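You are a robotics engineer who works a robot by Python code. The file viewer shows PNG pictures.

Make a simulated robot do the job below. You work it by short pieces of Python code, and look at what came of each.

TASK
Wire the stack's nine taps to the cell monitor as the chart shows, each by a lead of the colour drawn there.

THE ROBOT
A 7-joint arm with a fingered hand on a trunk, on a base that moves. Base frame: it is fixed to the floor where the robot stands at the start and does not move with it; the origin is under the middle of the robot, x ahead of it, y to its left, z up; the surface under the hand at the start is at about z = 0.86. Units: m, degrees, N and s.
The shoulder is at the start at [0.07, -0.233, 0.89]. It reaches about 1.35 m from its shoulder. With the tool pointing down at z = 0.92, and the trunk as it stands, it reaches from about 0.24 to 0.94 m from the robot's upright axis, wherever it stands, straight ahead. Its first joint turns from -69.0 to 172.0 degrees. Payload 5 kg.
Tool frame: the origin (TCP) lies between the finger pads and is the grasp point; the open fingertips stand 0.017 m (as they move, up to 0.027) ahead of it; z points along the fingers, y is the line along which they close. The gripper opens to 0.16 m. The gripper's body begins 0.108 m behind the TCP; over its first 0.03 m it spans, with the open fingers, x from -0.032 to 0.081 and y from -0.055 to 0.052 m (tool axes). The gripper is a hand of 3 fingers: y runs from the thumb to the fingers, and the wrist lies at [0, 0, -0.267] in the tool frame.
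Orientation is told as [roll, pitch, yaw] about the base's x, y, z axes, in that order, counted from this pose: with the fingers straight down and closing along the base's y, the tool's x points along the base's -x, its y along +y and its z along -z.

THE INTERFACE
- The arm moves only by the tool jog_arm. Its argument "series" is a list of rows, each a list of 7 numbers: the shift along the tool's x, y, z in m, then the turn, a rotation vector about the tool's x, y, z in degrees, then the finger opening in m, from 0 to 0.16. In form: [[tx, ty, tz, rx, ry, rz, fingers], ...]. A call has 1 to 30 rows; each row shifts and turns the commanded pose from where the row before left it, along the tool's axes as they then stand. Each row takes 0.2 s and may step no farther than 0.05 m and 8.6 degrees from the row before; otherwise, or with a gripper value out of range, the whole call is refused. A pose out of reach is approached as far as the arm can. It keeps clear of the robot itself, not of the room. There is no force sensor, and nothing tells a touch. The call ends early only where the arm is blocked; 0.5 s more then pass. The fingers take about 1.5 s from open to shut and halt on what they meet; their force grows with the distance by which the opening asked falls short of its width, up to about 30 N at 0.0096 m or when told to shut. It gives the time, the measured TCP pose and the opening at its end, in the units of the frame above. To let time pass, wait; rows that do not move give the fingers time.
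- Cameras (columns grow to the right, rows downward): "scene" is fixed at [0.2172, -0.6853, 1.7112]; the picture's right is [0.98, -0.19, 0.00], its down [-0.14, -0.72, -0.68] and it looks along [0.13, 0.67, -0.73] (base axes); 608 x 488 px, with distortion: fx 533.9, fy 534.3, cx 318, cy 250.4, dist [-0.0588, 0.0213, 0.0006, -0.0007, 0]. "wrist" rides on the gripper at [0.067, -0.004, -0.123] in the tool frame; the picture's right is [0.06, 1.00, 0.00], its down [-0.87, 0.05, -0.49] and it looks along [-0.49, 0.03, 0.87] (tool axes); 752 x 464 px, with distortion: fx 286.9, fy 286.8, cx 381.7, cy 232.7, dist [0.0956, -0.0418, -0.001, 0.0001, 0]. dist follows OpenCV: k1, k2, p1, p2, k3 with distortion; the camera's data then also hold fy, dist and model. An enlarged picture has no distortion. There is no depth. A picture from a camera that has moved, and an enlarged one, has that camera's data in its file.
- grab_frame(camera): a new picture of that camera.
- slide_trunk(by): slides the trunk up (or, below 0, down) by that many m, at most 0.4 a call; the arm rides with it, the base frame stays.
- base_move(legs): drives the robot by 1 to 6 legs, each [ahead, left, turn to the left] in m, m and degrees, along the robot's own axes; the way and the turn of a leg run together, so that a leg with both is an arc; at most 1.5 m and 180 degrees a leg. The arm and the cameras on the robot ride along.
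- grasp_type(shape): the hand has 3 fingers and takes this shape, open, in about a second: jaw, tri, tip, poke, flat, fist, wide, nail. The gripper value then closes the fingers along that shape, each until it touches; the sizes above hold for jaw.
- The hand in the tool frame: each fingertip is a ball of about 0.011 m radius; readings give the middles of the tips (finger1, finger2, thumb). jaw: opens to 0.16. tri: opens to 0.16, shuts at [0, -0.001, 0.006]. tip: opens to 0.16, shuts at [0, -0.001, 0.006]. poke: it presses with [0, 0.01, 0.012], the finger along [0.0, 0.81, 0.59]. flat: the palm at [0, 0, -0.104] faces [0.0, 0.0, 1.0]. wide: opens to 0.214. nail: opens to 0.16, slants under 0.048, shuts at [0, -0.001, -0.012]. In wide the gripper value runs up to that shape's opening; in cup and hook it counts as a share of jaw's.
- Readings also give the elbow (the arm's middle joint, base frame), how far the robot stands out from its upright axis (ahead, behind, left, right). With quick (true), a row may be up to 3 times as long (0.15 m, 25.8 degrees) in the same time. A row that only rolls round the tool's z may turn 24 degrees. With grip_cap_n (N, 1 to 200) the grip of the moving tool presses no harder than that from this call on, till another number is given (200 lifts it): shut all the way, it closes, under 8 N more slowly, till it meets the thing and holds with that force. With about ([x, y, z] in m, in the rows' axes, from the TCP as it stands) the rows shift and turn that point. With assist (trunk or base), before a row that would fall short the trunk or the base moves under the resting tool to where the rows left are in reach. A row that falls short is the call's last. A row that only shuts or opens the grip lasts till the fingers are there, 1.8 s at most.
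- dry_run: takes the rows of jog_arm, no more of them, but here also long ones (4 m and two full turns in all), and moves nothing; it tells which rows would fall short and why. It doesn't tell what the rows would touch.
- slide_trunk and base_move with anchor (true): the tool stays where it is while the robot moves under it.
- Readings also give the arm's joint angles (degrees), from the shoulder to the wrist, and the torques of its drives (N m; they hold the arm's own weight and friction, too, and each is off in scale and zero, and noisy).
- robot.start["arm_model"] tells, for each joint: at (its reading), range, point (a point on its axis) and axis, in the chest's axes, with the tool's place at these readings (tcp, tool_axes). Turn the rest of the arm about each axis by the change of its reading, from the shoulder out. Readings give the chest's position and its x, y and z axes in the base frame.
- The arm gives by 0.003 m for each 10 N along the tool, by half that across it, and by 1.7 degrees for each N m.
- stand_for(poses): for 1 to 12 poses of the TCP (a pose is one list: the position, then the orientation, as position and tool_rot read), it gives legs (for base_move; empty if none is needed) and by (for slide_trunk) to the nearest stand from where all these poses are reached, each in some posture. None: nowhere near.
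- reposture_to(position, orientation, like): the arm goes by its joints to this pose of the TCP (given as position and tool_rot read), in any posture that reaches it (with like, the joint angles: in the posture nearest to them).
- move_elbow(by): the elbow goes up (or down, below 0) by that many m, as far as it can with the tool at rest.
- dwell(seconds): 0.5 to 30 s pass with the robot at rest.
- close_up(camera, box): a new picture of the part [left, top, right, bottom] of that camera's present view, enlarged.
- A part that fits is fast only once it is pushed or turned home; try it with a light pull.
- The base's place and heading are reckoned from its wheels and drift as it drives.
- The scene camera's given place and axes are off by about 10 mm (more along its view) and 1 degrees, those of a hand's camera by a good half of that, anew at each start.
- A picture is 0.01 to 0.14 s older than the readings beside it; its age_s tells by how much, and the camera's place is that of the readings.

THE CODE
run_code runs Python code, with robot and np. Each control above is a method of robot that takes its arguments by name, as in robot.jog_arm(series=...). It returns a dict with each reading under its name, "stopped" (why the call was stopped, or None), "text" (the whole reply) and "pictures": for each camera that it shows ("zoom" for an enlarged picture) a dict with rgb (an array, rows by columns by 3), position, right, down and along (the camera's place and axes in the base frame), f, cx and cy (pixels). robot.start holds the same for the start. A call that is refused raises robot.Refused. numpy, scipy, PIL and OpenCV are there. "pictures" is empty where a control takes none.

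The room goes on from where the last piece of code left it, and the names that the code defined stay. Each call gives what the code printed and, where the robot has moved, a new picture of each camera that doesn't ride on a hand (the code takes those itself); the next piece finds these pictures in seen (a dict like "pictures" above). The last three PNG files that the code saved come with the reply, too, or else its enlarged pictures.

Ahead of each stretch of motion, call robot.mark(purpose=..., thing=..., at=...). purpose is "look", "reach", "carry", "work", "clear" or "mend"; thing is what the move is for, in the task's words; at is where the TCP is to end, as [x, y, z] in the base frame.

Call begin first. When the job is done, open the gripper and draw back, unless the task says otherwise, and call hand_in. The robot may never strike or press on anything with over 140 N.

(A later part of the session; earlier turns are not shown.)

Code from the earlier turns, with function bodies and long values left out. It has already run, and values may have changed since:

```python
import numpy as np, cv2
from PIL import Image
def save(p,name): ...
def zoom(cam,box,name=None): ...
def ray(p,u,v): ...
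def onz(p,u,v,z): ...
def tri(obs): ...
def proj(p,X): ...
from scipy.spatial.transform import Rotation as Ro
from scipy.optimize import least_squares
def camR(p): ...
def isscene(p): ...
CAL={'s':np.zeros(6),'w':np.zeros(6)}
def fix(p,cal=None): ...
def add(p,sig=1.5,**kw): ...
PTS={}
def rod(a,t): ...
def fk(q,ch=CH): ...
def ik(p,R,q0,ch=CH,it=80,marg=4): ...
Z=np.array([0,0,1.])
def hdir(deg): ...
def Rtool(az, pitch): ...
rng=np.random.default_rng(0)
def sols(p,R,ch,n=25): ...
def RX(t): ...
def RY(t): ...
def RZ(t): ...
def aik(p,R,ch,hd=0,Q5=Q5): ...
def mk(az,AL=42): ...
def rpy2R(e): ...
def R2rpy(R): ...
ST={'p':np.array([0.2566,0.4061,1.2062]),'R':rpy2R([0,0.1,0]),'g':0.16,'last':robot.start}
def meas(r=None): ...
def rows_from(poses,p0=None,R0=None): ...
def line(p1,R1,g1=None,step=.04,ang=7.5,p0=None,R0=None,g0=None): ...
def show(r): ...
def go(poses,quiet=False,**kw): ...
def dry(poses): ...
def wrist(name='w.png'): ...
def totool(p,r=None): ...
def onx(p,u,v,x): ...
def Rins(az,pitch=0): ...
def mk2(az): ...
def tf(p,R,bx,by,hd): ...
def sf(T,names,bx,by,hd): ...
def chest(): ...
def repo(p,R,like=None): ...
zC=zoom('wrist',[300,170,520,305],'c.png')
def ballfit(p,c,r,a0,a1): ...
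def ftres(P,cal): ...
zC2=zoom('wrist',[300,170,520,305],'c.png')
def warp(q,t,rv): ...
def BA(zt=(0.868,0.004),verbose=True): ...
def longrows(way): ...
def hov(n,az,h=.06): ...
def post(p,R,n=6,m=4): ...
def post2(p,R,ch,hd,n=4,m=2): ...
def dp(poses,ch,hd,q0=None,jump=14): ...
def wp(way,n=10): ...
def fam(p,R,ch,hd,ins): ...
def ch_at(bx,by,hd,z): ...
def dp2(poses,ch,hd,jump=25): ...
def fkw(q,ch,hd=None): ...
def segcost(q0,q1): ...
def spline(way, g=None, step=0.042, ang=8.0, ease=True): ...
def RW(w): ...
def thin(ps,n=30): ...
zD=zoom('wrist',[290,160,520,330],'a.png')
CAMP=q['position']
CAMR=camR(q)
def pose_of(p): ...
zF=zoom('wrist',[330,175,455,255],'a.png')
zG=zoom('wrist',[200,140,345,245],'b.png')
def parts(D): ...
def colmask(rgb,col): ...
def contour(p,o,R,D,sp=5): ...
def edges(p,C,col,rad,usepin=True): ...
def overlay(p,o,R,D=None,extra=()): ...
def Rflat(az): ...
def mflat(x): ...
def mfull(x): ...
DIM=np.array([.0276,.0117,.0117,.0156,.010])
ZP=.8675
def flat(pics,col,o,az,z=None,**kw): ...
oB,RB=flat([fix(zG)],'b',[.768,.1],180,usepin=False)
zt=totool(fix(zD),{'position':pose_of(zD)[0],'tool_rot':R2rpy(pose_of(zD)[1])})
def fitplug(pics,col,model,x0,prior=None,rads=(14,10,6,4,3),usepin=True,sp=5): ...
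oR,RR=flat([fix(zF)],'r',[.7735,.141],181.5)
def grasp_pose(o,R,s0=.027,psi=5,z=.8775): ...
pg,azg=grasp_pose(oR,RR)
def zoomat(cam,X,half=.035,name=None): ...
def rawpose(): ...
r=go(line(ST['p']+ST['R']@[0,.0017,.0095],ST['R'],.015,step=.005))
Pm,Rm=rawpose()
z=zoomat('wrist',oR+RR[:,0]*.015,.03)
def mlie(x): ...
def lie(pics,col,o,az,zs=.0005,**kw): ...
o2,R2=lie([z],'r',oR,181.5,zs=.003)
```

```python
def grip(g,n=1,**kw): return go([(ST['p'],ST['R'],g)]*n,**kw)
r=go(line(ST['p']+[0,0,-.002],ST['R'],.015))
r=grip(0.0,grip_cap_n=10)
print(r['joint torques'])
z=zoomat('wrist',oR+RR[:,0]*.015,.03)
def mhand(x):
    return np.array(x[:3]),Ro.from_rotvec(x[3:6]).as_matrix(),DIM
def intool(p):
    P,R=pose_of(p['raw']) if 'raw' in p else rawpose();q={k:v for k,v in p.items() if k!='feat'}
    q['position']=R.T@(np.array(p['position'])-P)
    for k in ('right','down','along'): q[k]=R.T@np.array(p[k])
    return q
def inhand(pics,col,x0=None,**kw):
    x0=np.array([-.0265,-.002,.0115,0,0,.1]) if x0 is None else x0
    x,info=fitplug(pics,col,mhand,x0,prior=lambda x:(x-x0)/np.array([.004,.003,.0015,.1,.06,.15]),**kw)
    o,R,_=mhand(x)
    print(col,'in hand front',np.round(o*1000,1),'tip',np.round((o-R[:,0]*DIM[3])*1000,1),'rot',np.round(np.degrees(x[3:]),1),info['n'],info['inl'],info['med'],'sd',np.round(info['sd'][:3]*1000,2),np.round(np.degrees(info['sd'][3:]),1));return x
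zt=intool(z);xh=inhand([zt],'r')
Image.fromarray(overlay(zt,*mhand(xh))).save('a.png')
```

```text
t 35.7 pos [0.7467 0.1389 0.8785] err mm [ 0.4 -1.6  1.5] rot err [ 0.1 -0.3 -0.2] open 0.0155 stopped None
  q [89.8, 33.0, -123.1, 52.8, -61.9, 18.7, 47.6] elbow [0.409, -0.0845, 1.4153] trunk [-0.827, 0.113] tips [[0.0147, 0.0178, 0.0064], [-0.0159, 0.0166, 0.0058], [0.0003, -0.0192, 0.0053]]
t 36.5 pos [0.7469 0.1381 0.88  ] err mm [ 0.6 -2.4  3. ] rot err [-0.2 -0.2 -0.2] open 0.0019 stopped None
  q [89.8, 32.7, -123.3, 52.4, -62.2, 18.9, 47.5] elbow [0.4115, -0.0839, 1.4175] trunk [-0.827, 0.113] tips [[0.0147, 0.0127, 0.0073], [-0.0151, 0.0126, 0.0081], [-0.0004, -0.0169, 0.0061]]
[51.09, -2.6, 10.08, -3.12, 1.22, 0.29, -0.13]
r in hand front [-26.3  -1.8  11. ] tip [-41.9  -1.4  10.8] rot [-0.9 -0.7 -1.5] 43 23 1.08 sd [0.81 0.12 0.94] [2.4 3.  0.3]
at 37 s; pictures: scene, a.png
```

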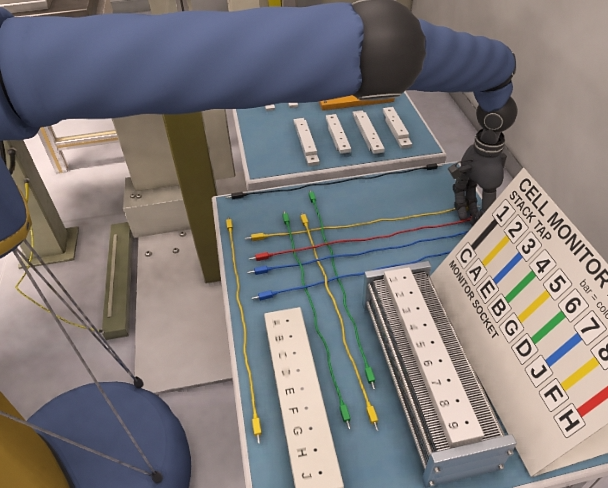

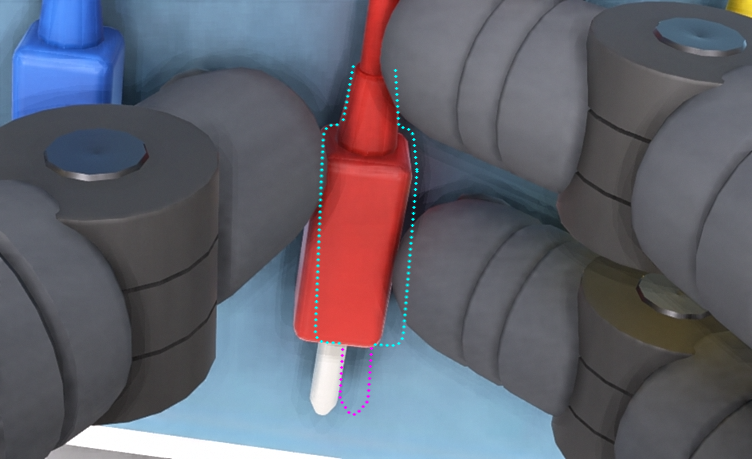

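```python
robot.mark(purpose='carry',thing='red lead',at=[0.50,-0.37,1.0])
r=go(line(ST['p']+[0,0,.024],ST['R'],0.,step=.008))
def handpic(name=None):
    z=fix(zoom('wrist',[312,185,462,305],name));return intool(z)
def coarse(p,col,x0,model,scales,n=400):
    M=colmask(p['rgb'],col);M=cv2.resize(M,None,fx=.25,fy=.25,interpolation=cv2.INTER_AREA)-.35
    def sc(x):
        o,R,D=model(x);im=np.zeros(M.shape,np.uint8)
        for X in parts_c: cv2.fillConvexPoly(im,(cv2.convexHull((proj(p,o+X@R.T)*4-6).astype(np.int32))),1,shift=4)
        return (M*im).sum()
    best=np.array(x0,float);bs=sc(best)
    for s in (1,.5,.25,.1):
        for k in range(n//4):
            x=best+rng.normal(0,1,len(best))*scales*s;v=sc(x)
            if v>bs: best,bs=x,v
    return best
parts_c=[parts(DIM)[0][::3],parts(DIM)[1][::2]]
X0=np.array([-.0265,-.003,.0115,0,0,.12])
def inhand(pics,col,x0=None,search=True,**kw):
    x0=X0 if x0 is None else x0
    xi=coarse(pics[0],col,x0,mhand,np.array([.002,.002,0,0,0,.06])) if search else x0
    x,info=fitplug(pics,col,mhand,xi,prior=lambda x:(x-x0)/np.array([.004,.004,.0015,.12,.06,.15]),**kw)
    o,R,_=mhand(x)
    print(col,'in hand front',np.round(o*1000,1),'tip',np.round((o-R[:,0]*DIM[3])*1000,1),'rot',np.round(np.degrees(x[3:]),1),info['n'],info['inl'],info['med'],'sd',np.round(info['sd'][:3]*1000,2),np.round(np.degrees(info['sd'][3:]),1));return x
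zt=handpic();xh=inhand([zt],'r')
Image.fromarray(overlay(zt,*mhand(xh))).save('a.png')
zs=zoomat('scene',ST['p'],.03,'b.png')
```

```text
t 38.2 pos [0.746  0.1399 0.9008] err mm [-0.3 -0.6 -0.2] rot err [ 0.1 -0.2 -0.1] open 0.0002 stopped None
  q [91.4, 33.6, -122.6, 54.3, -63.5, 18.5, 47.7] elbow [0.4095, -0.0915, 1.429] trunk [-0.827, 0.113] tips [[0.0144, 0.003, 0.0054], [-0.0147, 0.0049, 0.0032], [-0.0003, -0.0105, 0.0025]]
Traceback (most recent call last):
  File "code57", line 23, in inhand
    x,info=fitplug(pics,col,mhand,xi,prior=lambda x:(x-x0)/np.array([.004,.004,.0015,.12,.06,.15]),**kw)
           ~~~~~~~^^^^^^^^^^^^^^^^^^^^^^^^^^^^^^^^^^^^^^^^^^^^^^^^^^^^^^^^^^^^^^^^^^^^^^^^^^^^^^^^^^^^^^
  File "code54", line 18, in fitplug
    s=least_squares(res,x,x_scale=1e-3);x=s.x
  File "code54", line 16, in res
    r=raw(x);r=np.sign(r)*c*np.sqrt(np.log1p((r/c)**2))*.5
  File "code54", line 14, in raw
    return np.concatenate(r)
           ~~~~~~~~~~~~~~^^^
ValueError: need at least one array to concatenate
at 38 s; pictures: scene, 140_zoom.png
```

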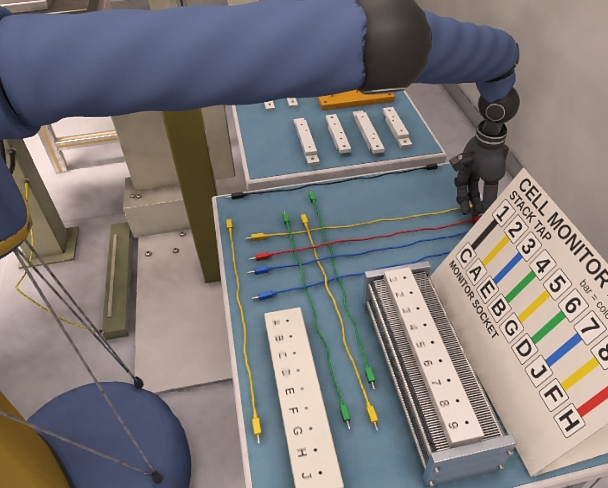

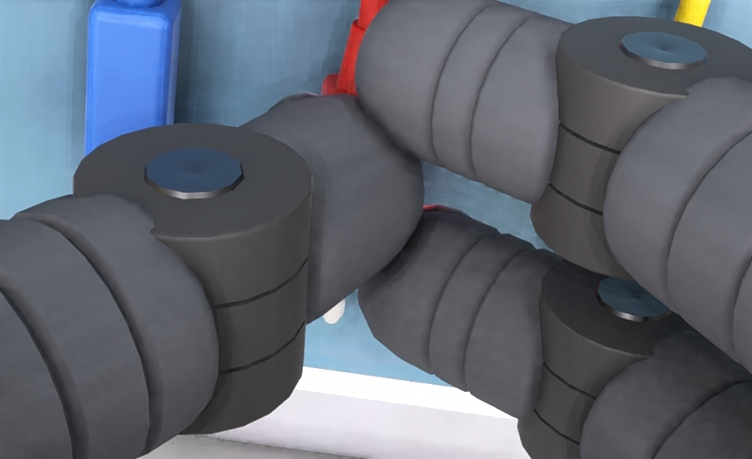

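```python
robot.mark(purpose='mend',thing='red lead',at=[0.746,0.14,0.88])
r=go(line(ST['p']+[0,0,.016],ST['R'],.02))
r=robot.grasp_type(shape='nail');ST['last']=r;ST['g']=.16;show(r)
r=grip(.022,grip_cap_n=30)
w6=wrist()
zD=zoom('wrist',[270,150,530,320],'a.png');rD=r
zJ2=zoom('scene',[430,150,510,230],'b.png')
```

```text
t 38.9 pos [0.7455 0.1386 0.918 ] err mm [-0.8 -1.9  1. ] rot err [ 0.1 -0.2 -0.1] open 0.0163 stopped None
  q [92.5, 34.1, -122.3, 55.2, -64.6, 18.4, 47.6] elbow [0.4087, -0.097, 1.4387] trunk [-0.827, 0.113] tips [[0.0149, 0.0181, 0.0066], [-0.0142, 0.0176, 0.0064], [0.0001, -0.0213, 0.005]]
t 39.8 pos [0.7457 0.139  0.9166] err mm [-0.6 -1.5 -0.4] rot err [ 0.  -0.1 -0.1] open 0.1594 stopped None
  q [92.5, 34.0, -122.3, 55.1, -64.6, 18.4, 47.6] elbow [0.4087, -0.097, 1.4387] trunk [-0.827, 0.113] tips [[0.0149, 0.089, 0.0071], [-0.0154, 0.0869, 0.0074], [-0.0005, -0.0902, 0.0062]]
t 42.9 pos [0.7457 0.1389 0.9166] err mm [-0.6 -1.6 -0.4] rot err [ 0.  -0.1 -0.1] open 0.0215 stopped None
  q [92.5, 34.0, -122.3, 55.1, -64.6, 18.4, 47.6] elbow [0.4087, -0.097, 1.4387] trunk [-0.827, 0.113] tips [[0.0147, 0.02, -0.0109], [-0.0146, 0.02, -0.0118], [-0.0003, -0.0226, -0.0144]]
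at 43 s; pictures: scene, w.png, a.png, b.png
```

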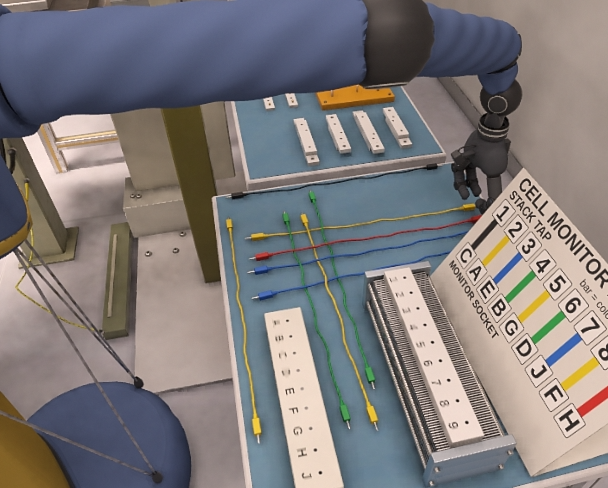

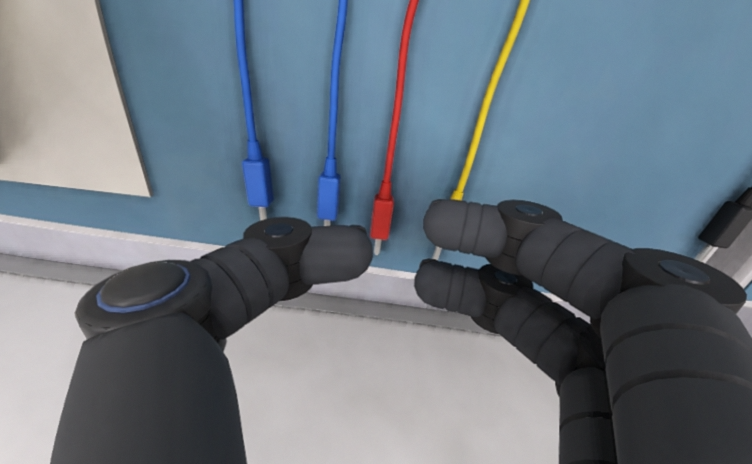

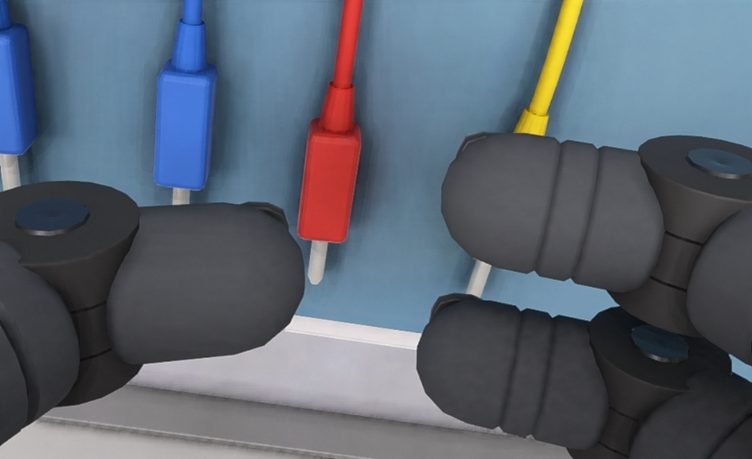

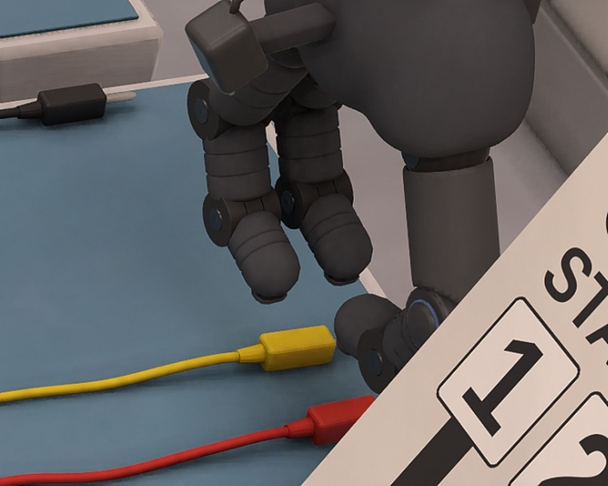

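```python
Pq,Rq=np.array([0.7469,0.1381,0.88]),None
def intool(p):
    # p is a corrected wrist picture: its pose in the tool frame is constant
    q={k:v for k,v in p.items() if k!='feat'};c=CAL['w']
    q['position']=CAMP+CAMR@c[:3];q['right'],q['down'],q['along']=(CAMR@Ro.from_rotvec(c[3:]).as_matrix()).T
    return q
zt=intool(z);xh=inhand([zt],'r')
Image.fromarray(overlay(zt,*mhand(xh),extra=[[0.0147,0.0127,0.0073],[-0.0151,0.0126,0.0081],[-0.0004,-0.0169,0.0061]])).save('a.png')
zN=zoom('wrist',[345,195,470,290],'b.png')
zN2=zoom('scene',[450,170,500,220],'c.png')
```

```text
r in hand front [-27.8  -4.1  12.2] tip [-43.3  -5.3  11.5] rot [-3.3 -2.7  4.3] 126 100 0.42 sd [0.5  0.05 0.67] [0.8 0.9 0.2]
at 43 s; pictures: a.png, b.png, c.png
```

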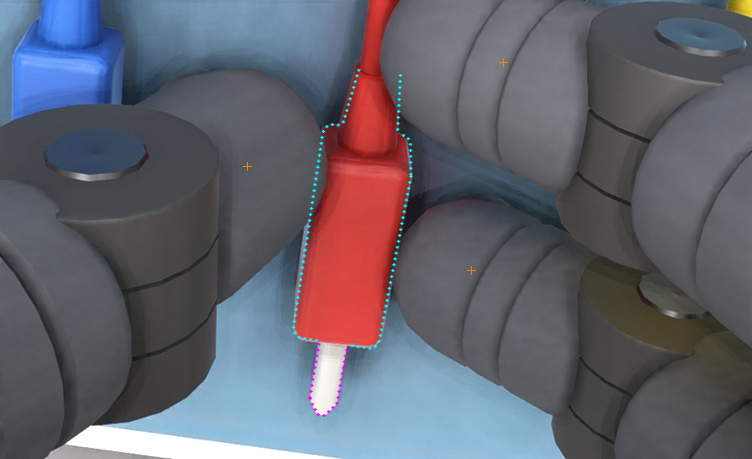

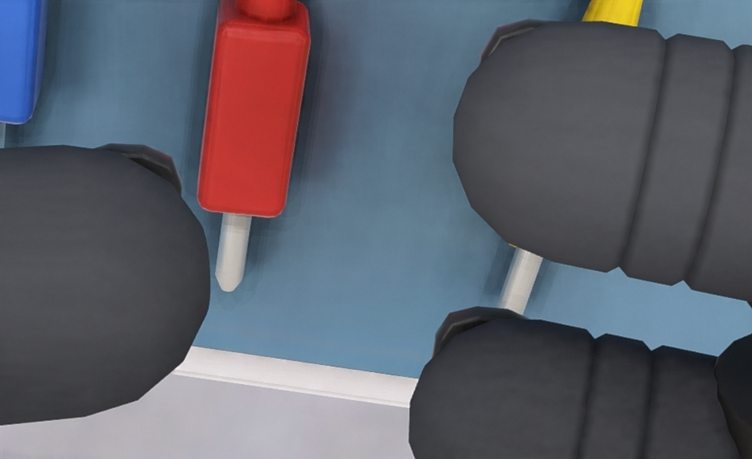

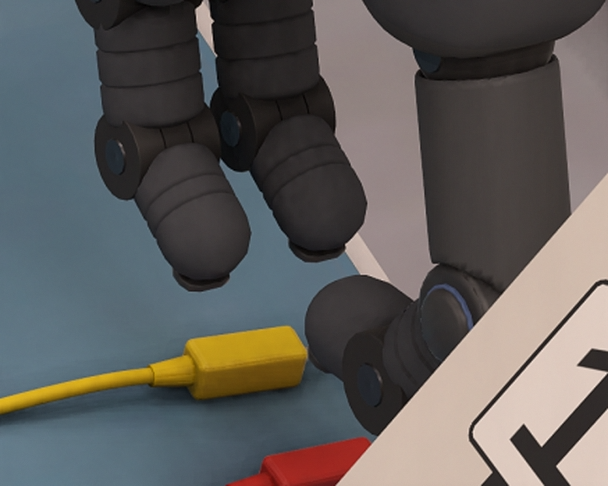

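```python
def mlie_init(p,col,o,az):
    return coarse(p,col,np.array([o[0],o[1],ZP,np.radians(az),0]),mlie,np.array([.002,.002,0,.05,0]))
def findplug(p,col,o,az,zs=.0005,**kw):
    x=mlie_init(p,col,o,az);return lie([p],col,x[:3],np.degrees(x[3]),zs=zs,**kw)
pD=fix(zD)
oR,RR=findplug(pD,'r',oR,181.5);oB,RB=findplug(pD,'b',oB,181.7)
Pm,Rm=pose_of(zD);print(Pm,ST['p'],Rm.T@(oR-Pm))
zt=intool(pD)
print('f1 DIP',onx(zt,722,163,.015+.013),'th DIP',onx(zt,52,216,.0145))
wt=intool(fix(w6));print('f1 PIP',onx(wt,683,273,.031),'th PIP',onx(wt,142,288,.02))
zt=intool(fix(zN))
print('nail corners',onx(zt,483,55,.0147+.005),onx(zt,500,27,.0147+.005),onx(zt,172,156,.005),onx(zt,445,318,-.0146+.005))
Image.fromarray(overlay(pD,oR,RR)).save('a.png')
```

```text
r front [0.7729 0.1347 0.8674] az 183.0 pitch -0.0 87 82 0.26
b front [0.7647 0.1001 0.8674] az 181.6 pitch -0.0 78 71 0.28
[0.7455 0.1389 0.9158] [0.7463 0.1405 0.917 ] [-0.0267 -0.0073  0.0484]
f1 DIP [ 0.028   0.0429 -0.0238] th DIP [ 0.0145 -0.0453 -0.0241]
f1 PIP [ 0.031   0.0588 -0.062 ] th PIP [ 0.02   -0.0625 -0.0637]
nail corners [ 0.0197  0.0119 -0.006 ] [0.0197 0.0144 0.0006] [ 0.005  -0.0149 -0.0004] [-0.0096  0.0127 -0.0037]
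at 43 s; pictures: a.png
```

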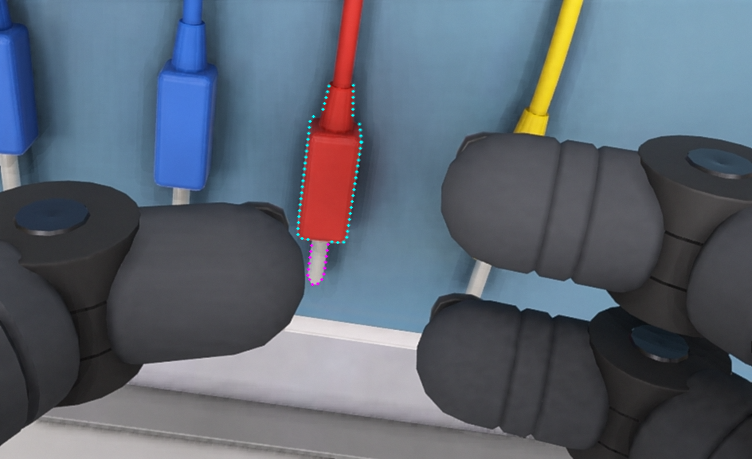

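```python
pg,azg=grasp_pose(oR,RR,s0=.024,psi=3,z=.8685);print(pg,azg)
off=ST['p']-Pm;print(off)
r=go(line(pg+[0,0,.012]+off*[1,1,0],Rtool(azg,0),.017,step=.02))
zt=handpic();X1=np.array([-.024,-.001,.0135,0,0,.05])
xh=inhand([zt],'r',X1)
Image.fromarray(overlay(zt,*mhand(xh))).save('a.png');print(rawpose()[0])
```

```text
[0.749  0.1328 0.8685] -174.01903053168223
[0.0008 0.0015 0.0012]
t 43.8 pos [0.7499 0.1359 0.8777] err mm [ 0.1  1.6 -2.8] rot err [ 0.1  0.1 -0.1] open 0.0171 stopped None
  q [89.3, 33.0, -122.0, 51.7, -62.9, 18.6, 46.8] elbow [0.4103, -0.0872, 1.41] trunk [-0.827, 0.113] tips [[0.0148, 0.0187, -0.0114], [-0.0155, 0.0194, -0.0119], [0.0002, -0.0197, -0.0135]]
r in hand front [-25.2  -2.4  12.9] tip [-40.7  -3.3  12.7] rot [-1.7 -0.9  3.3] 130 119 0.45 sd [0.57 0.06 0.75] [0.8 0.9 0.2]
[0.7508 0.135  0.8782]
at 44 s; pictures: scene, a.png
```

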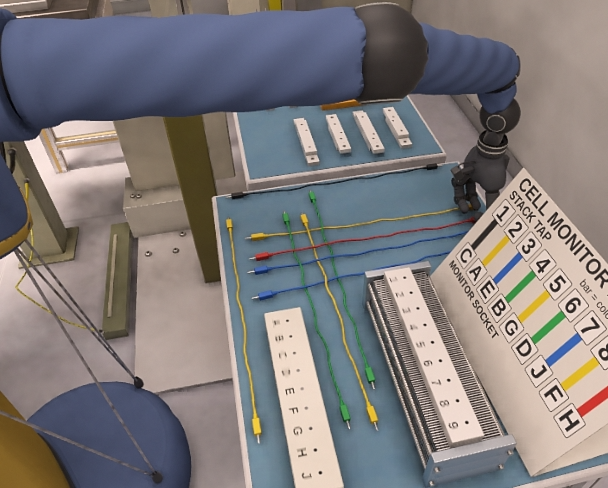

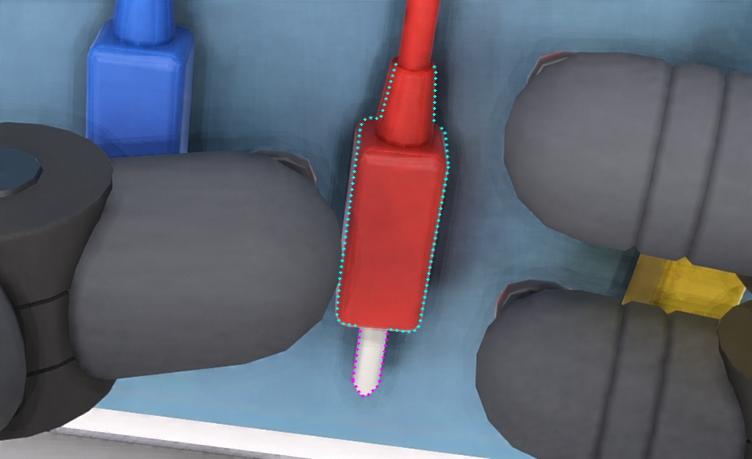

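```python
r=go(line(ST['p']+ST['R']@[-.001,-.0013,.0105],ST['R'],.016,step=.006))
zt=handpic();xh=inhand([zt],'r',np.array([-.024,-.001,.003,0,0,.05]))
a=overlay(zt,*mhand(xh));print(rawpose()[0])
r=grip(0.0,grip_cap_n=6)
r=grip(0.0,2)
zt=handpic();xh=inhand([zt],'r',xh)
Image.fromarray(a).save('a.png');Image.fromarray(overlay(zt,*mhand(xh))).save('b.png');print(rawpose()[0])
```

```text
t 44.6 pos [0.7527 0.1336 0.8694] err mm [ 1.7  0.4 -0.6] rot err [ 0.1  0.  -0.1] open 0.0166 stopped None
  q [88.5, 32.6, -122.1, 50.5, -62.4, 18.8, 46.3] elbow [0.4079, -0.0805, 1.4087] trunk [-0.827, 0.113] tips [[0.0148, 0.0188, -0.0113], [-0.0155, 0.0194, -0.0119], [0.0002, -0.0197, -0.0135]]
r in hand front [-23.1  -0.1   4.2] tip [-38.7  -1.    4. ] rot [-4.1 -0.9  3.4] 136 113 0.58 sd [0.5  0.07 0.65] [0.7 0.8 0.2]
[0.754  0.1325 0.8688]
t 46.1 pos [0.7524 0.1336 0.8693] err mm [ 1.4  0.4 -0.7] rot err [ 0.1  0.  -0.1] open 0.0026 stopped None
  q [88.5, 32.6, -122.1, 50.6, -62.4, 18.7, 46.3] elbow [0.4086, -0.0848, 1.4048] trunk [-0.827, 0.113] tips [[0.0143, 0.0083, -0.0127], [-0.0155, 0.0132, -0.0121], [-0.0004, -0.0139, -0.0119]]
t 46.7 pos [0.7525 0.1336 0.8694] err mm [ 1.5  0.4 -0.6] rot err [ 0.1  0.  -0.1] open 0.0023 stopped None
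  q [88.5, 32.6, -122.1, 50.6, -62.4, 18.8, 46.3] elbow [0.4086, -0.0848, 1.4048] trunk [-0.827, 0.113] tips [[0.0143, 0.0083, -0.0127], [-0.0155, 0.0132, -0.0121], [-0.0004, -0.0139, -0.0119]]
r in hand front [-22.8  -1.2   3.3] tip [-38.3  -2.3   3.1] rot [ 4.1 -0.4  4.2] 75 67 0.39 sd [0.54 0.07 0.71] [1.5 0.9 0.2]
[0.7539 0.1324 0.8687]
at 47 s; pictures: scene, a.png, b.png
```

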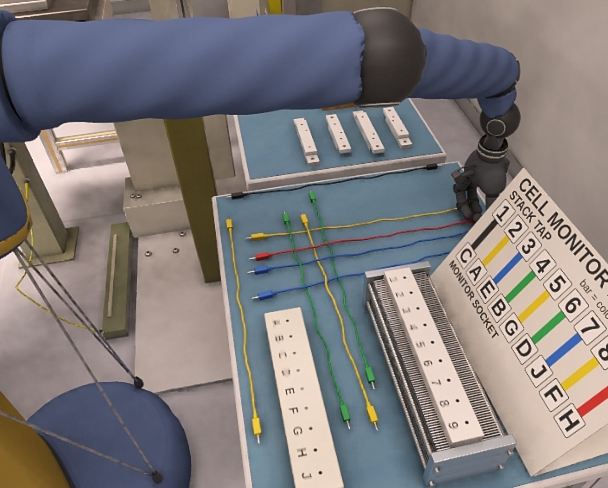

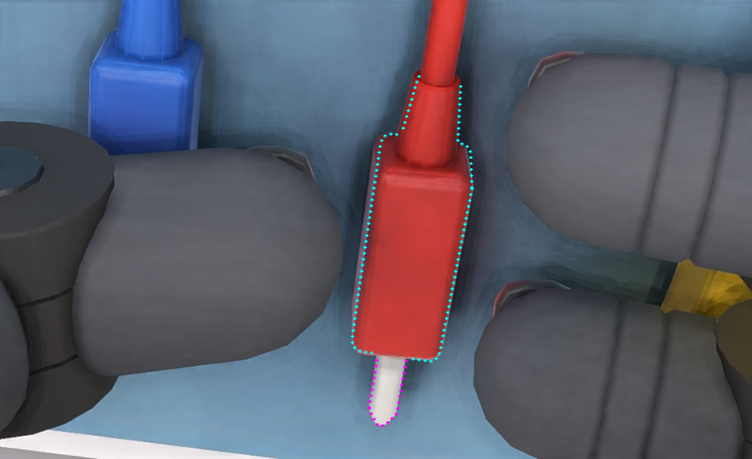

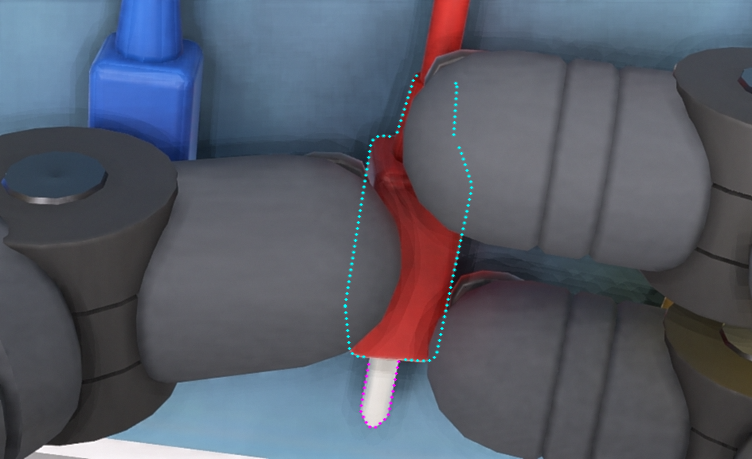

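```python
r=go(line(ST['p']+[-.042,.004,0],ST['R'],0.,step=.009))
zt=handpic();xh=inhand([zt],'r',xh)
Image.fromarray(overlay(zt,*mhand(xh))).save('b.png');print(rawpose()[0]);w=wrist()
```

```text
t 48.2 pos [0.7101 0.1362 0.8716] err mm [ 1.1 -1.   1.6] rot err [ 0.2 -0.1 -0.1] open 0.0013 stopped None
  q [90.2, 36.6, -121.4, 61.7, -61.7, 13.9, 52.1] elbow [0.4095, -0.1209, 1.419] trunk [-0.827, 0.113] tips [[0.0143, 0.0083, -0.0127], [-0.0155, 0.0132, -0.0121], [-0.0004, -0.0139, -0.0119]]
r in hand front [-24.3  -0.3   3.2] tip [-39.9   0.4   3.1] rot [ 5.1 -0.3 -2.4] 20 10 1.24 sd [3.44 0.54 1.49] [3.1 3.4 1.3]
[0.7083 0.1358 0.8707]
at 48 s; pictures: scene, b.png, w.png
```

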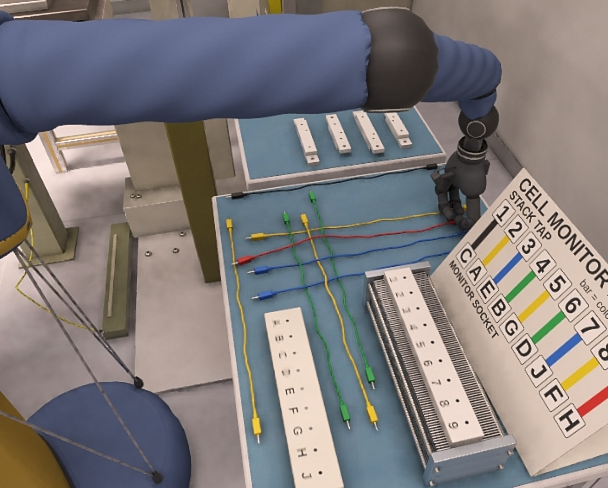

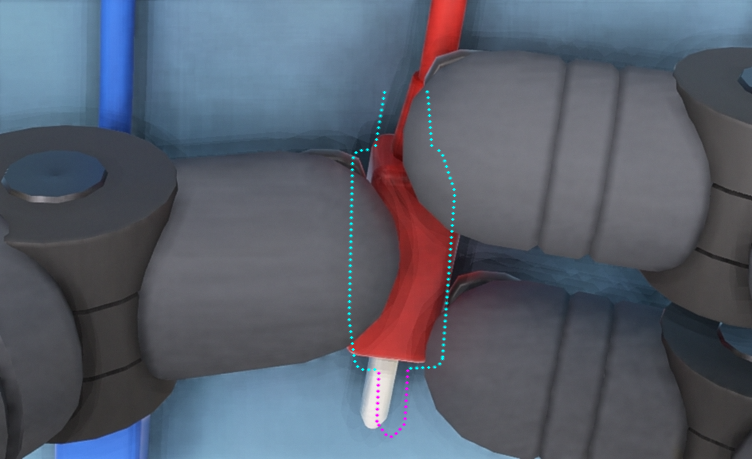

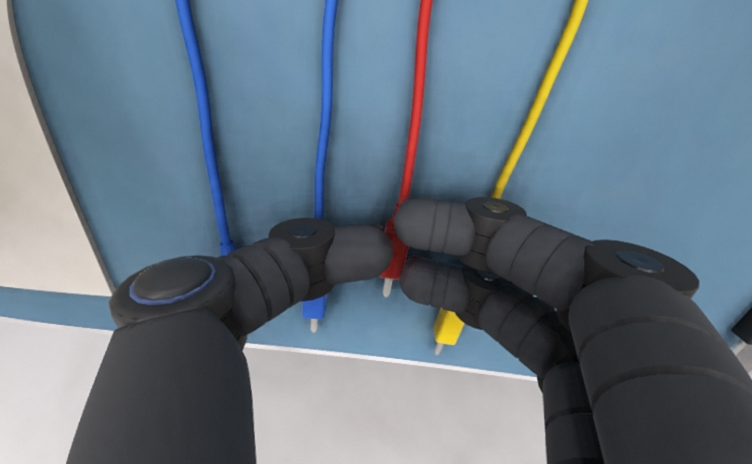

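```python
r=grip(0.014,grip_cap_n=8)
zt=handpic();xh=inhand([zt],'r',np.array([-.023,-.001,.005,0,0,.08]));print(rawpose()[0])
o,R,_=mhand(xh)
d=np.array([o[0]+.0265,(o+R[:,0]*.0265)[1]-.0003,o[2]-.0022]);print(d)
r=go(line(ST['p']+ST['R']@d,ST['R'],.014))
zt=handpic();xh=inhand([zt],'r',np.array([-.0265,-.002,.003,0,0,.08]));print(rawpose()[0])
Image.fromarray(overlay(zt,*mhand(xh))).save('a.png')
```

```text
t 49.6 pos [0.708  0.1372 0.8707] err mm [-1.   0.   0.7] rot err [ 0.2  0.  -0.1] open 0.0137 stopped None
  q [90.2, 36.6, -121.3, 61.9, -61.7, 13.9, 52.1] elbow [0.4084, -0.1199, 1.4232] trunk [-0.827, 0.113] tips [[0.0158, 0.0172, -0.0124], [-0.0144, 0.0166, -0.0131], [0.0011, -0.0186, -0.0122]]
r in hand front [-23.9  -0.8   5.7] tip [-39.4  -1.7   5.4] rot [-4.2 -1.2  3.2] 134 120 0.43 sd [0.5  0.06 0.66] [0.7 0.9 0.2]
[0.7083 0.1362 0.8708]
[0.0026 0.0004 0.0035]
t 50.0 pos [0.7053 0.1366 0.8674] err mm [-1.  -0.6  0.9] rot err [ 0.2  0.  -0.1] open 0.0141 stopped None
  q [90.0, 36.7, -121.2, 62.2, -61.6, 13.6, 52.3] elbow [0.4066, -0.1215, 1.4205] trunk [-0.827, 0.113] tips [[0.0158, 0.0172, -0.0124], [-0.0144, 0.0166, -0.0131], [0.0011, -0.0186, -0.0122]]
r in hand front [-26.8  -1.7   3. ] tip [-42.4  -2.6   2.6] rot [-3.5 -1.5  3.2] 134 118 0.4 sd [0.51 0.06 0.63] [0.7 0.8 0.2]
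[0.7073 0.1372 0.8676]
at 50 s; pictures: scene, a.png
```

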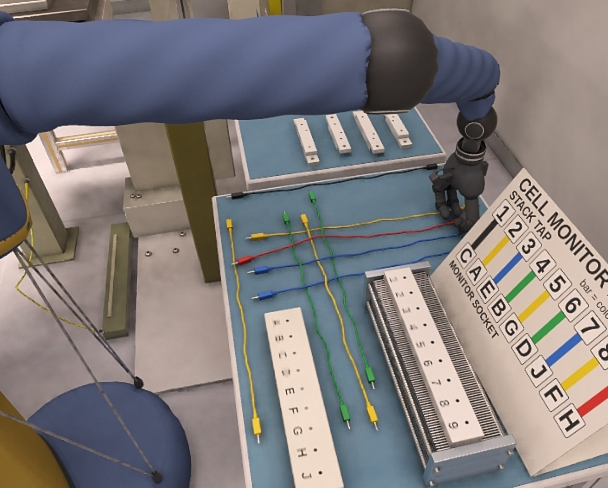

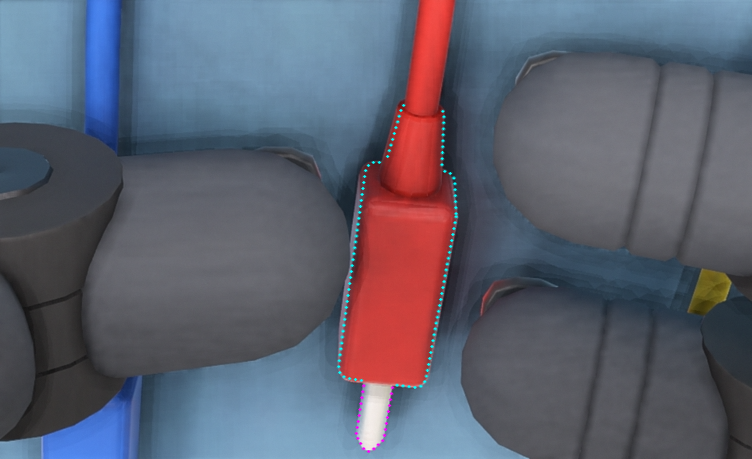

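```python
r=grip(0.0,grip_cap_n=8)
robot.mark(purpose='carry',thing='red lead',at=[0.50,-0.37,1.0])
zt=handpic();xh=inhand([zt],'r',xh,search=False);a=overlay(zt,*mhand(xh))
r=go(line(ST['p']+[0,0,.02],ST['R'],0.,step=.008))
zt=handpic();xh=inhand([zt],'r',xh,search=False)
Image.fromarray(a).save('a.png');Image.fromarray(overlay(zt,*mhand(xh))).save('b.png')
zs=zoomat('scene',ST['p'],.03,'c.png')
```

```text
t 51.1 pos [0.7055 0.1365 0.8677] err mm [-0.8 -0.7  1.2] rot err [ 0.2  0.  -0.1] open 0.003 stopped None
  q [90.1, 36.7, -121.2, 62.2, -61.6, 13.6, 52.3] elbow [0.4066, -0.1215, 1.4205] trunk [-0.827, 0.113] tips [[0.0155, 0.0086, -0.0128], [-0.0148, 0.0126, -0.0111], [-0.0003, -0.0139, -0.0128]]
r in hand front [-26.3  -1.3   2.7] tip [-41.9  -2.1   2.4] rot [ 0.2 -1.2  2.9] 85 80 0.4 sd [0.52 0.06 0.64] [1.3 0.8 0.2]
t 52.2 pos [0.705  0.1361 0.8847] err mm [-1.3 -1.1 -1.8] rot err [ 0.2  0.  -0.1] open 0.0018 stopped None
  q [91.2, 37.3, -120.8, 63.1, -62.8, 13.6, 52.3] elbow [0.4115, -0.1286, 1.4288] trunk [-0.827, 0.113] tips [[0.0155, 0.0079, -0.0138], [-0.0146, 0.0138, -0.0099], [0.0, -0.0131, -0.0126]]
r in hand front [-26.2  -0.9   2.8] tip [-41.8  -1.7   2.3] rot [ 9.  -1.4  3.1] 78 75 0.26 sd [0.46 0.06 0.56] [1.5 0.7 0.2]
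at 52 s; pictures: scene, a.png, b.png, c.png
```

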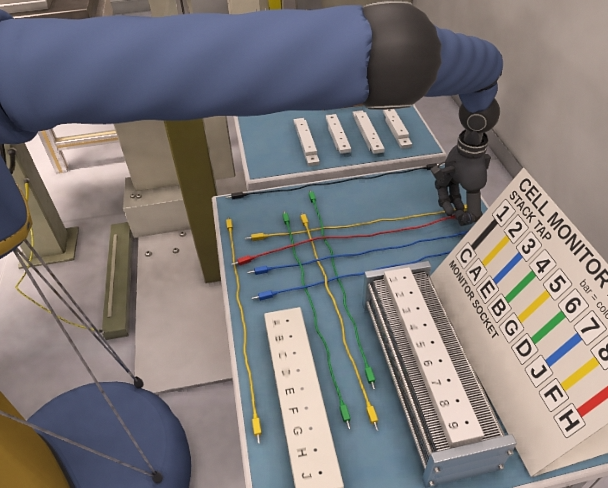

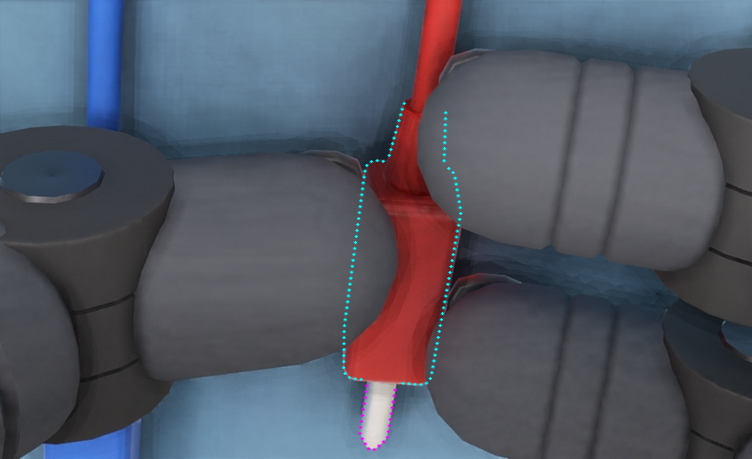

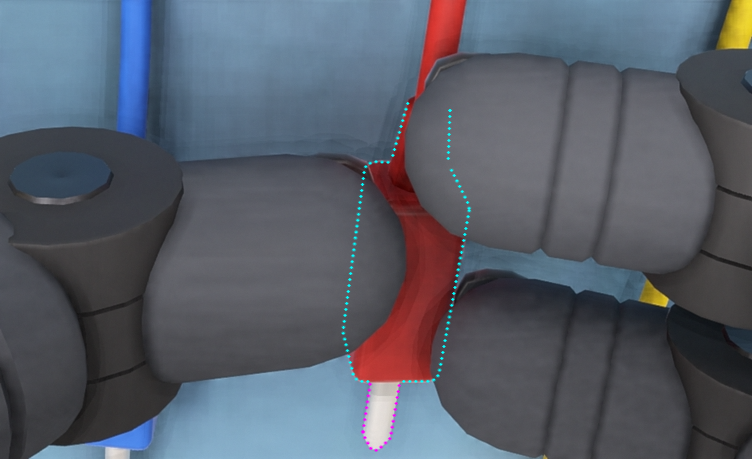

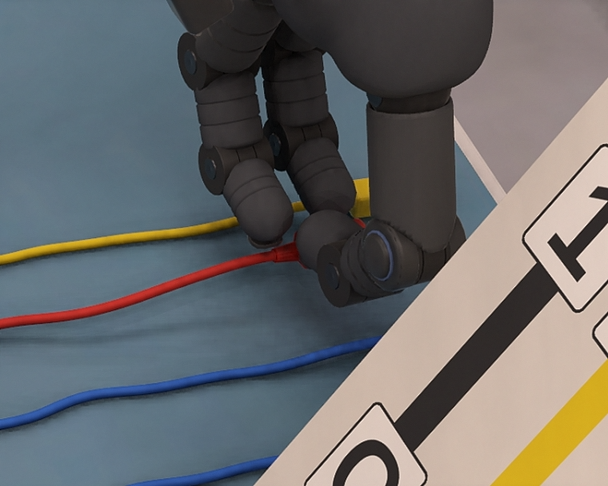

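```python
r=grip(0.0,8,grip_cap_n=16)
zt=handpic();xh=inhand([zt],'r',xh,search=False)
Image.fromarray(overlay(zt,*mhand(xh))).save('b.png')
```

```text
t 54.0 pos [0.7049 0.1365 0.885 ] err mm [-1.4 -0.7 -1.5] rot err [ 0.2  0.  -0.1] open 0.0 stopped None
  q [91.3, 37.3, -120.8, 63.2, -62.8, 13.6, 52.3] elbow [0.4115, -0.1286, 1.4288] trunk [-0.827, 0.113] tips [[0.0155, 0.003, -0.0153], [-0.0146, 0.0138, -0.0099], [-0.0006, -0.0127, -0.0125]]
r in hand front [-25.8   0.    3.3] tip [-41.3  -0.9   2.8] rot [ 1.4 -1.8  3.4] 57 49 0.23 sd [0.96 0.13 1.13] [2.1 0.8 0.4]
at 54 s; pictures: scene, b.png
```

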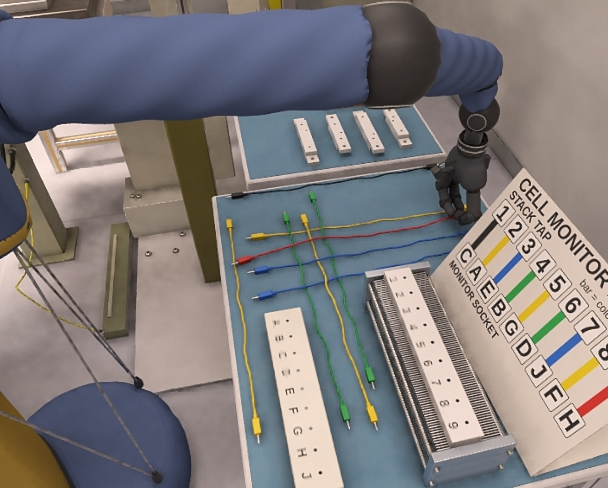

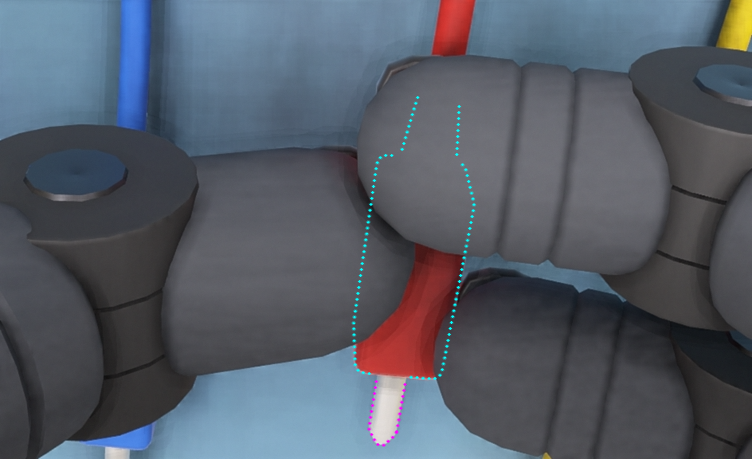

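```python
def ins_pose(hole,az,xh,gap):
    # gap: height of the pin tip above the hole's mouth
    o,R,_=mhand(xh);a=R[:,0];rv=np.cross(a,[1,0,0]);rv*=np.arcsin(np.linalg.norm(rv))/max(1e-9,np.linalg.norm(rv))
    Rt=Rins(az)@Ro.from_rotvec(rv).as_matrix()
    return np.array(hole)+Z*(gap+DIM[3])-Rt@o,Rt
ph,Rh=ins_pose(PTS['s9'],143,xh,.02);print(ph,Rh@mhand(xh)[1][:,0])
way=[[*ST['p'],186,0,0],[.695,.145,.98,180,4,0],[.65,.16,1.09,135,30,0],[.56,.04,1.15,45,75,0],[.5,-.2,1.12,-25,90,-2],[*(ph+[0,0,.02]),-37,90,-3.4]]
ps=spline(way,g=0.)+[(ph,Rh,0.)]
print(len(ps),np.degrees(Ro.from_matrix(ps[-2][1].T@Rh).as_rotvec()))
print(dry(thin(ps)+[(ph-[0,0,.036],Rh,0.)][:0]))
```

```text
[ 0.4992 -0.3653  1.0326] [ 0. -0.  1.]
37 [-0.0538  1.8138  0.0368]
every row is in reach
fingertips at the last pose, as now bent (base frame): [[0.485, -0.358, 1.048], [0.482, -0.371, 1.019], [0.496, -0.348, 1.032]]
at 54 s; pictures: scene
```

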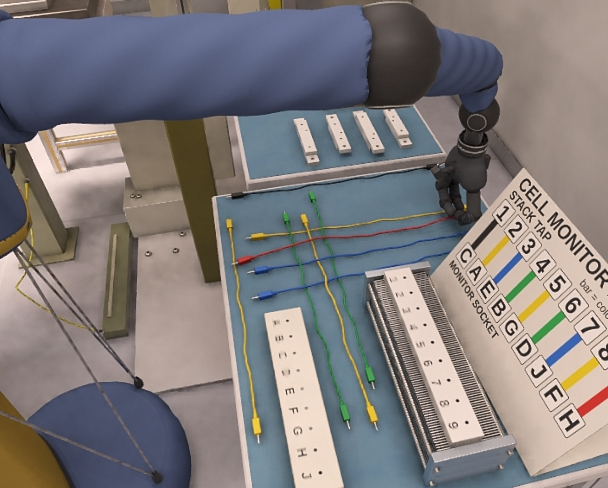

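```python
ps=spline(way[:-1]+[[*(ph+[0,0,.02]),-37,91.8,-3.4]],g=0.)
ps[-1]=(ps[-1][0],Rh,0.);ps+=[(ph,Rh,0.)]
r=go(ps[:24]);rest=ps[24:]
zt=handpic();xh2=inhand([zt],'r',xh,search=False)
Image.fromarray(overlay(zt,*mhand(xh2))).save('b.png');w=wrist()
```

```text
t 60.0 pos [0.5429 0.0026 1.1478] err mm [-0.8  0.5 -0.4] rot err [ 0.1 -0.2  0.1] open 0.0 stopped None
  q [55.5, 88.6, -94.3, 130.6, 37.0, -37.1, 156.1] elbow [0.1549, -0.5532, 1.4068] trunk [-0.827, 0.113] tips [[0.0155, 0.003, -0.0153], [-0.0146, 0.0138, -0.0099], [-0.0006, -0.0127, -0.0125]]
r in hand front [-27.6  -0.2   2.7] tip [-43.1  -1.2   1.9] rot [-0.7 -3.1  3.8] 51 44 0.34 sd [1.07 0.14 1.22] [2.2 1.7 0.4]
at 60 s; pictures: scene, b.png, w.png
```

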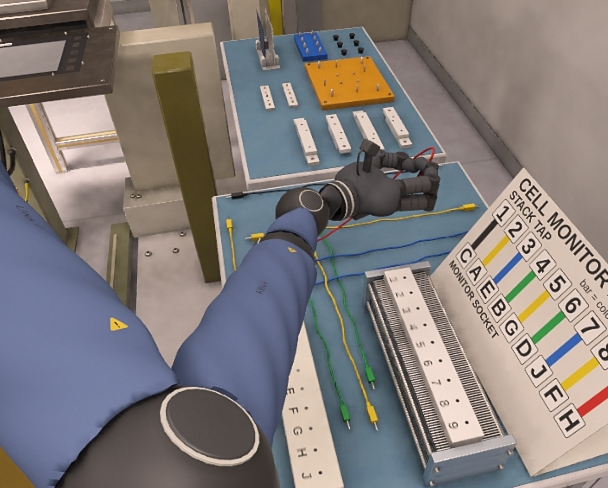

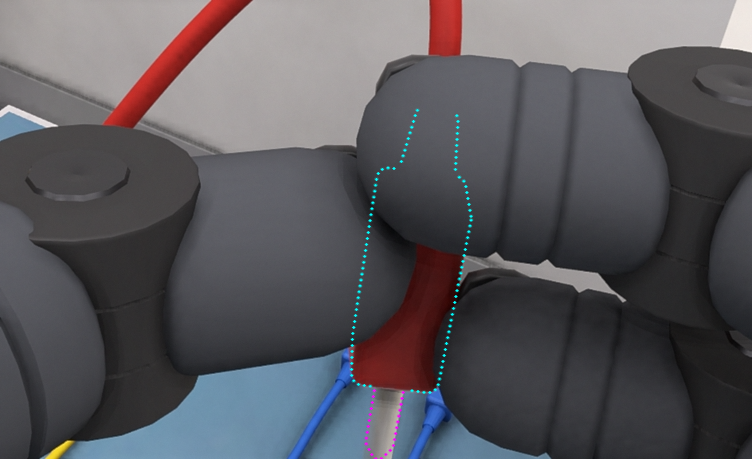

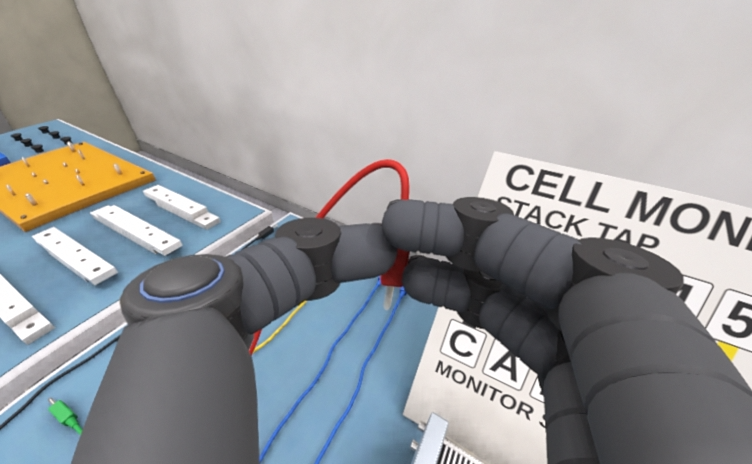

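```python
r=go(rest)
def handpic(name=None):
    z=fix(zoom('wrist',[300,215,480,345],name));z['tool']=intool(z);return z
zw=handpic();xh=inhand([zw['tool']],'r',xh2,search=False)
Image.fromarray(overlay(zw['tool'],*mhand(xh))).save('a.png');w=wrist()
zs=zoomat('scene',PTS['s9']+[0,0,.025],.05,'b.png')
```

```text
t 66.1 pos [ 0.4966 -0.3633  1.0369] err mm [-2.6  2.   4.3] rot err [-0.1 -0.1 -0.3] open 0.0 stopped None
  q [-19.7, 24.7, 10.7, 117.6, 66.3, -26.4, 88.1] elbow [-0.1511, -0.3574, 0.9492] trunk [-0.827, 0.113] tips [[0.0153, 0.0019, -0.0147], [-0.0146, 0.0138, -0.0099], [-0.0006, -0.0127, -0.0125]]
r in hand front [-27.5  -1.1   2.6] tip [-43.   -2.4   1.4] rot [-1.9 -4.5  4.9] 53 49 0.26 sd [1.   0.13 1.14] [2.2 2.5 0.5]
at 66 s; pictures: scene, a.png, w.png, b.png
```

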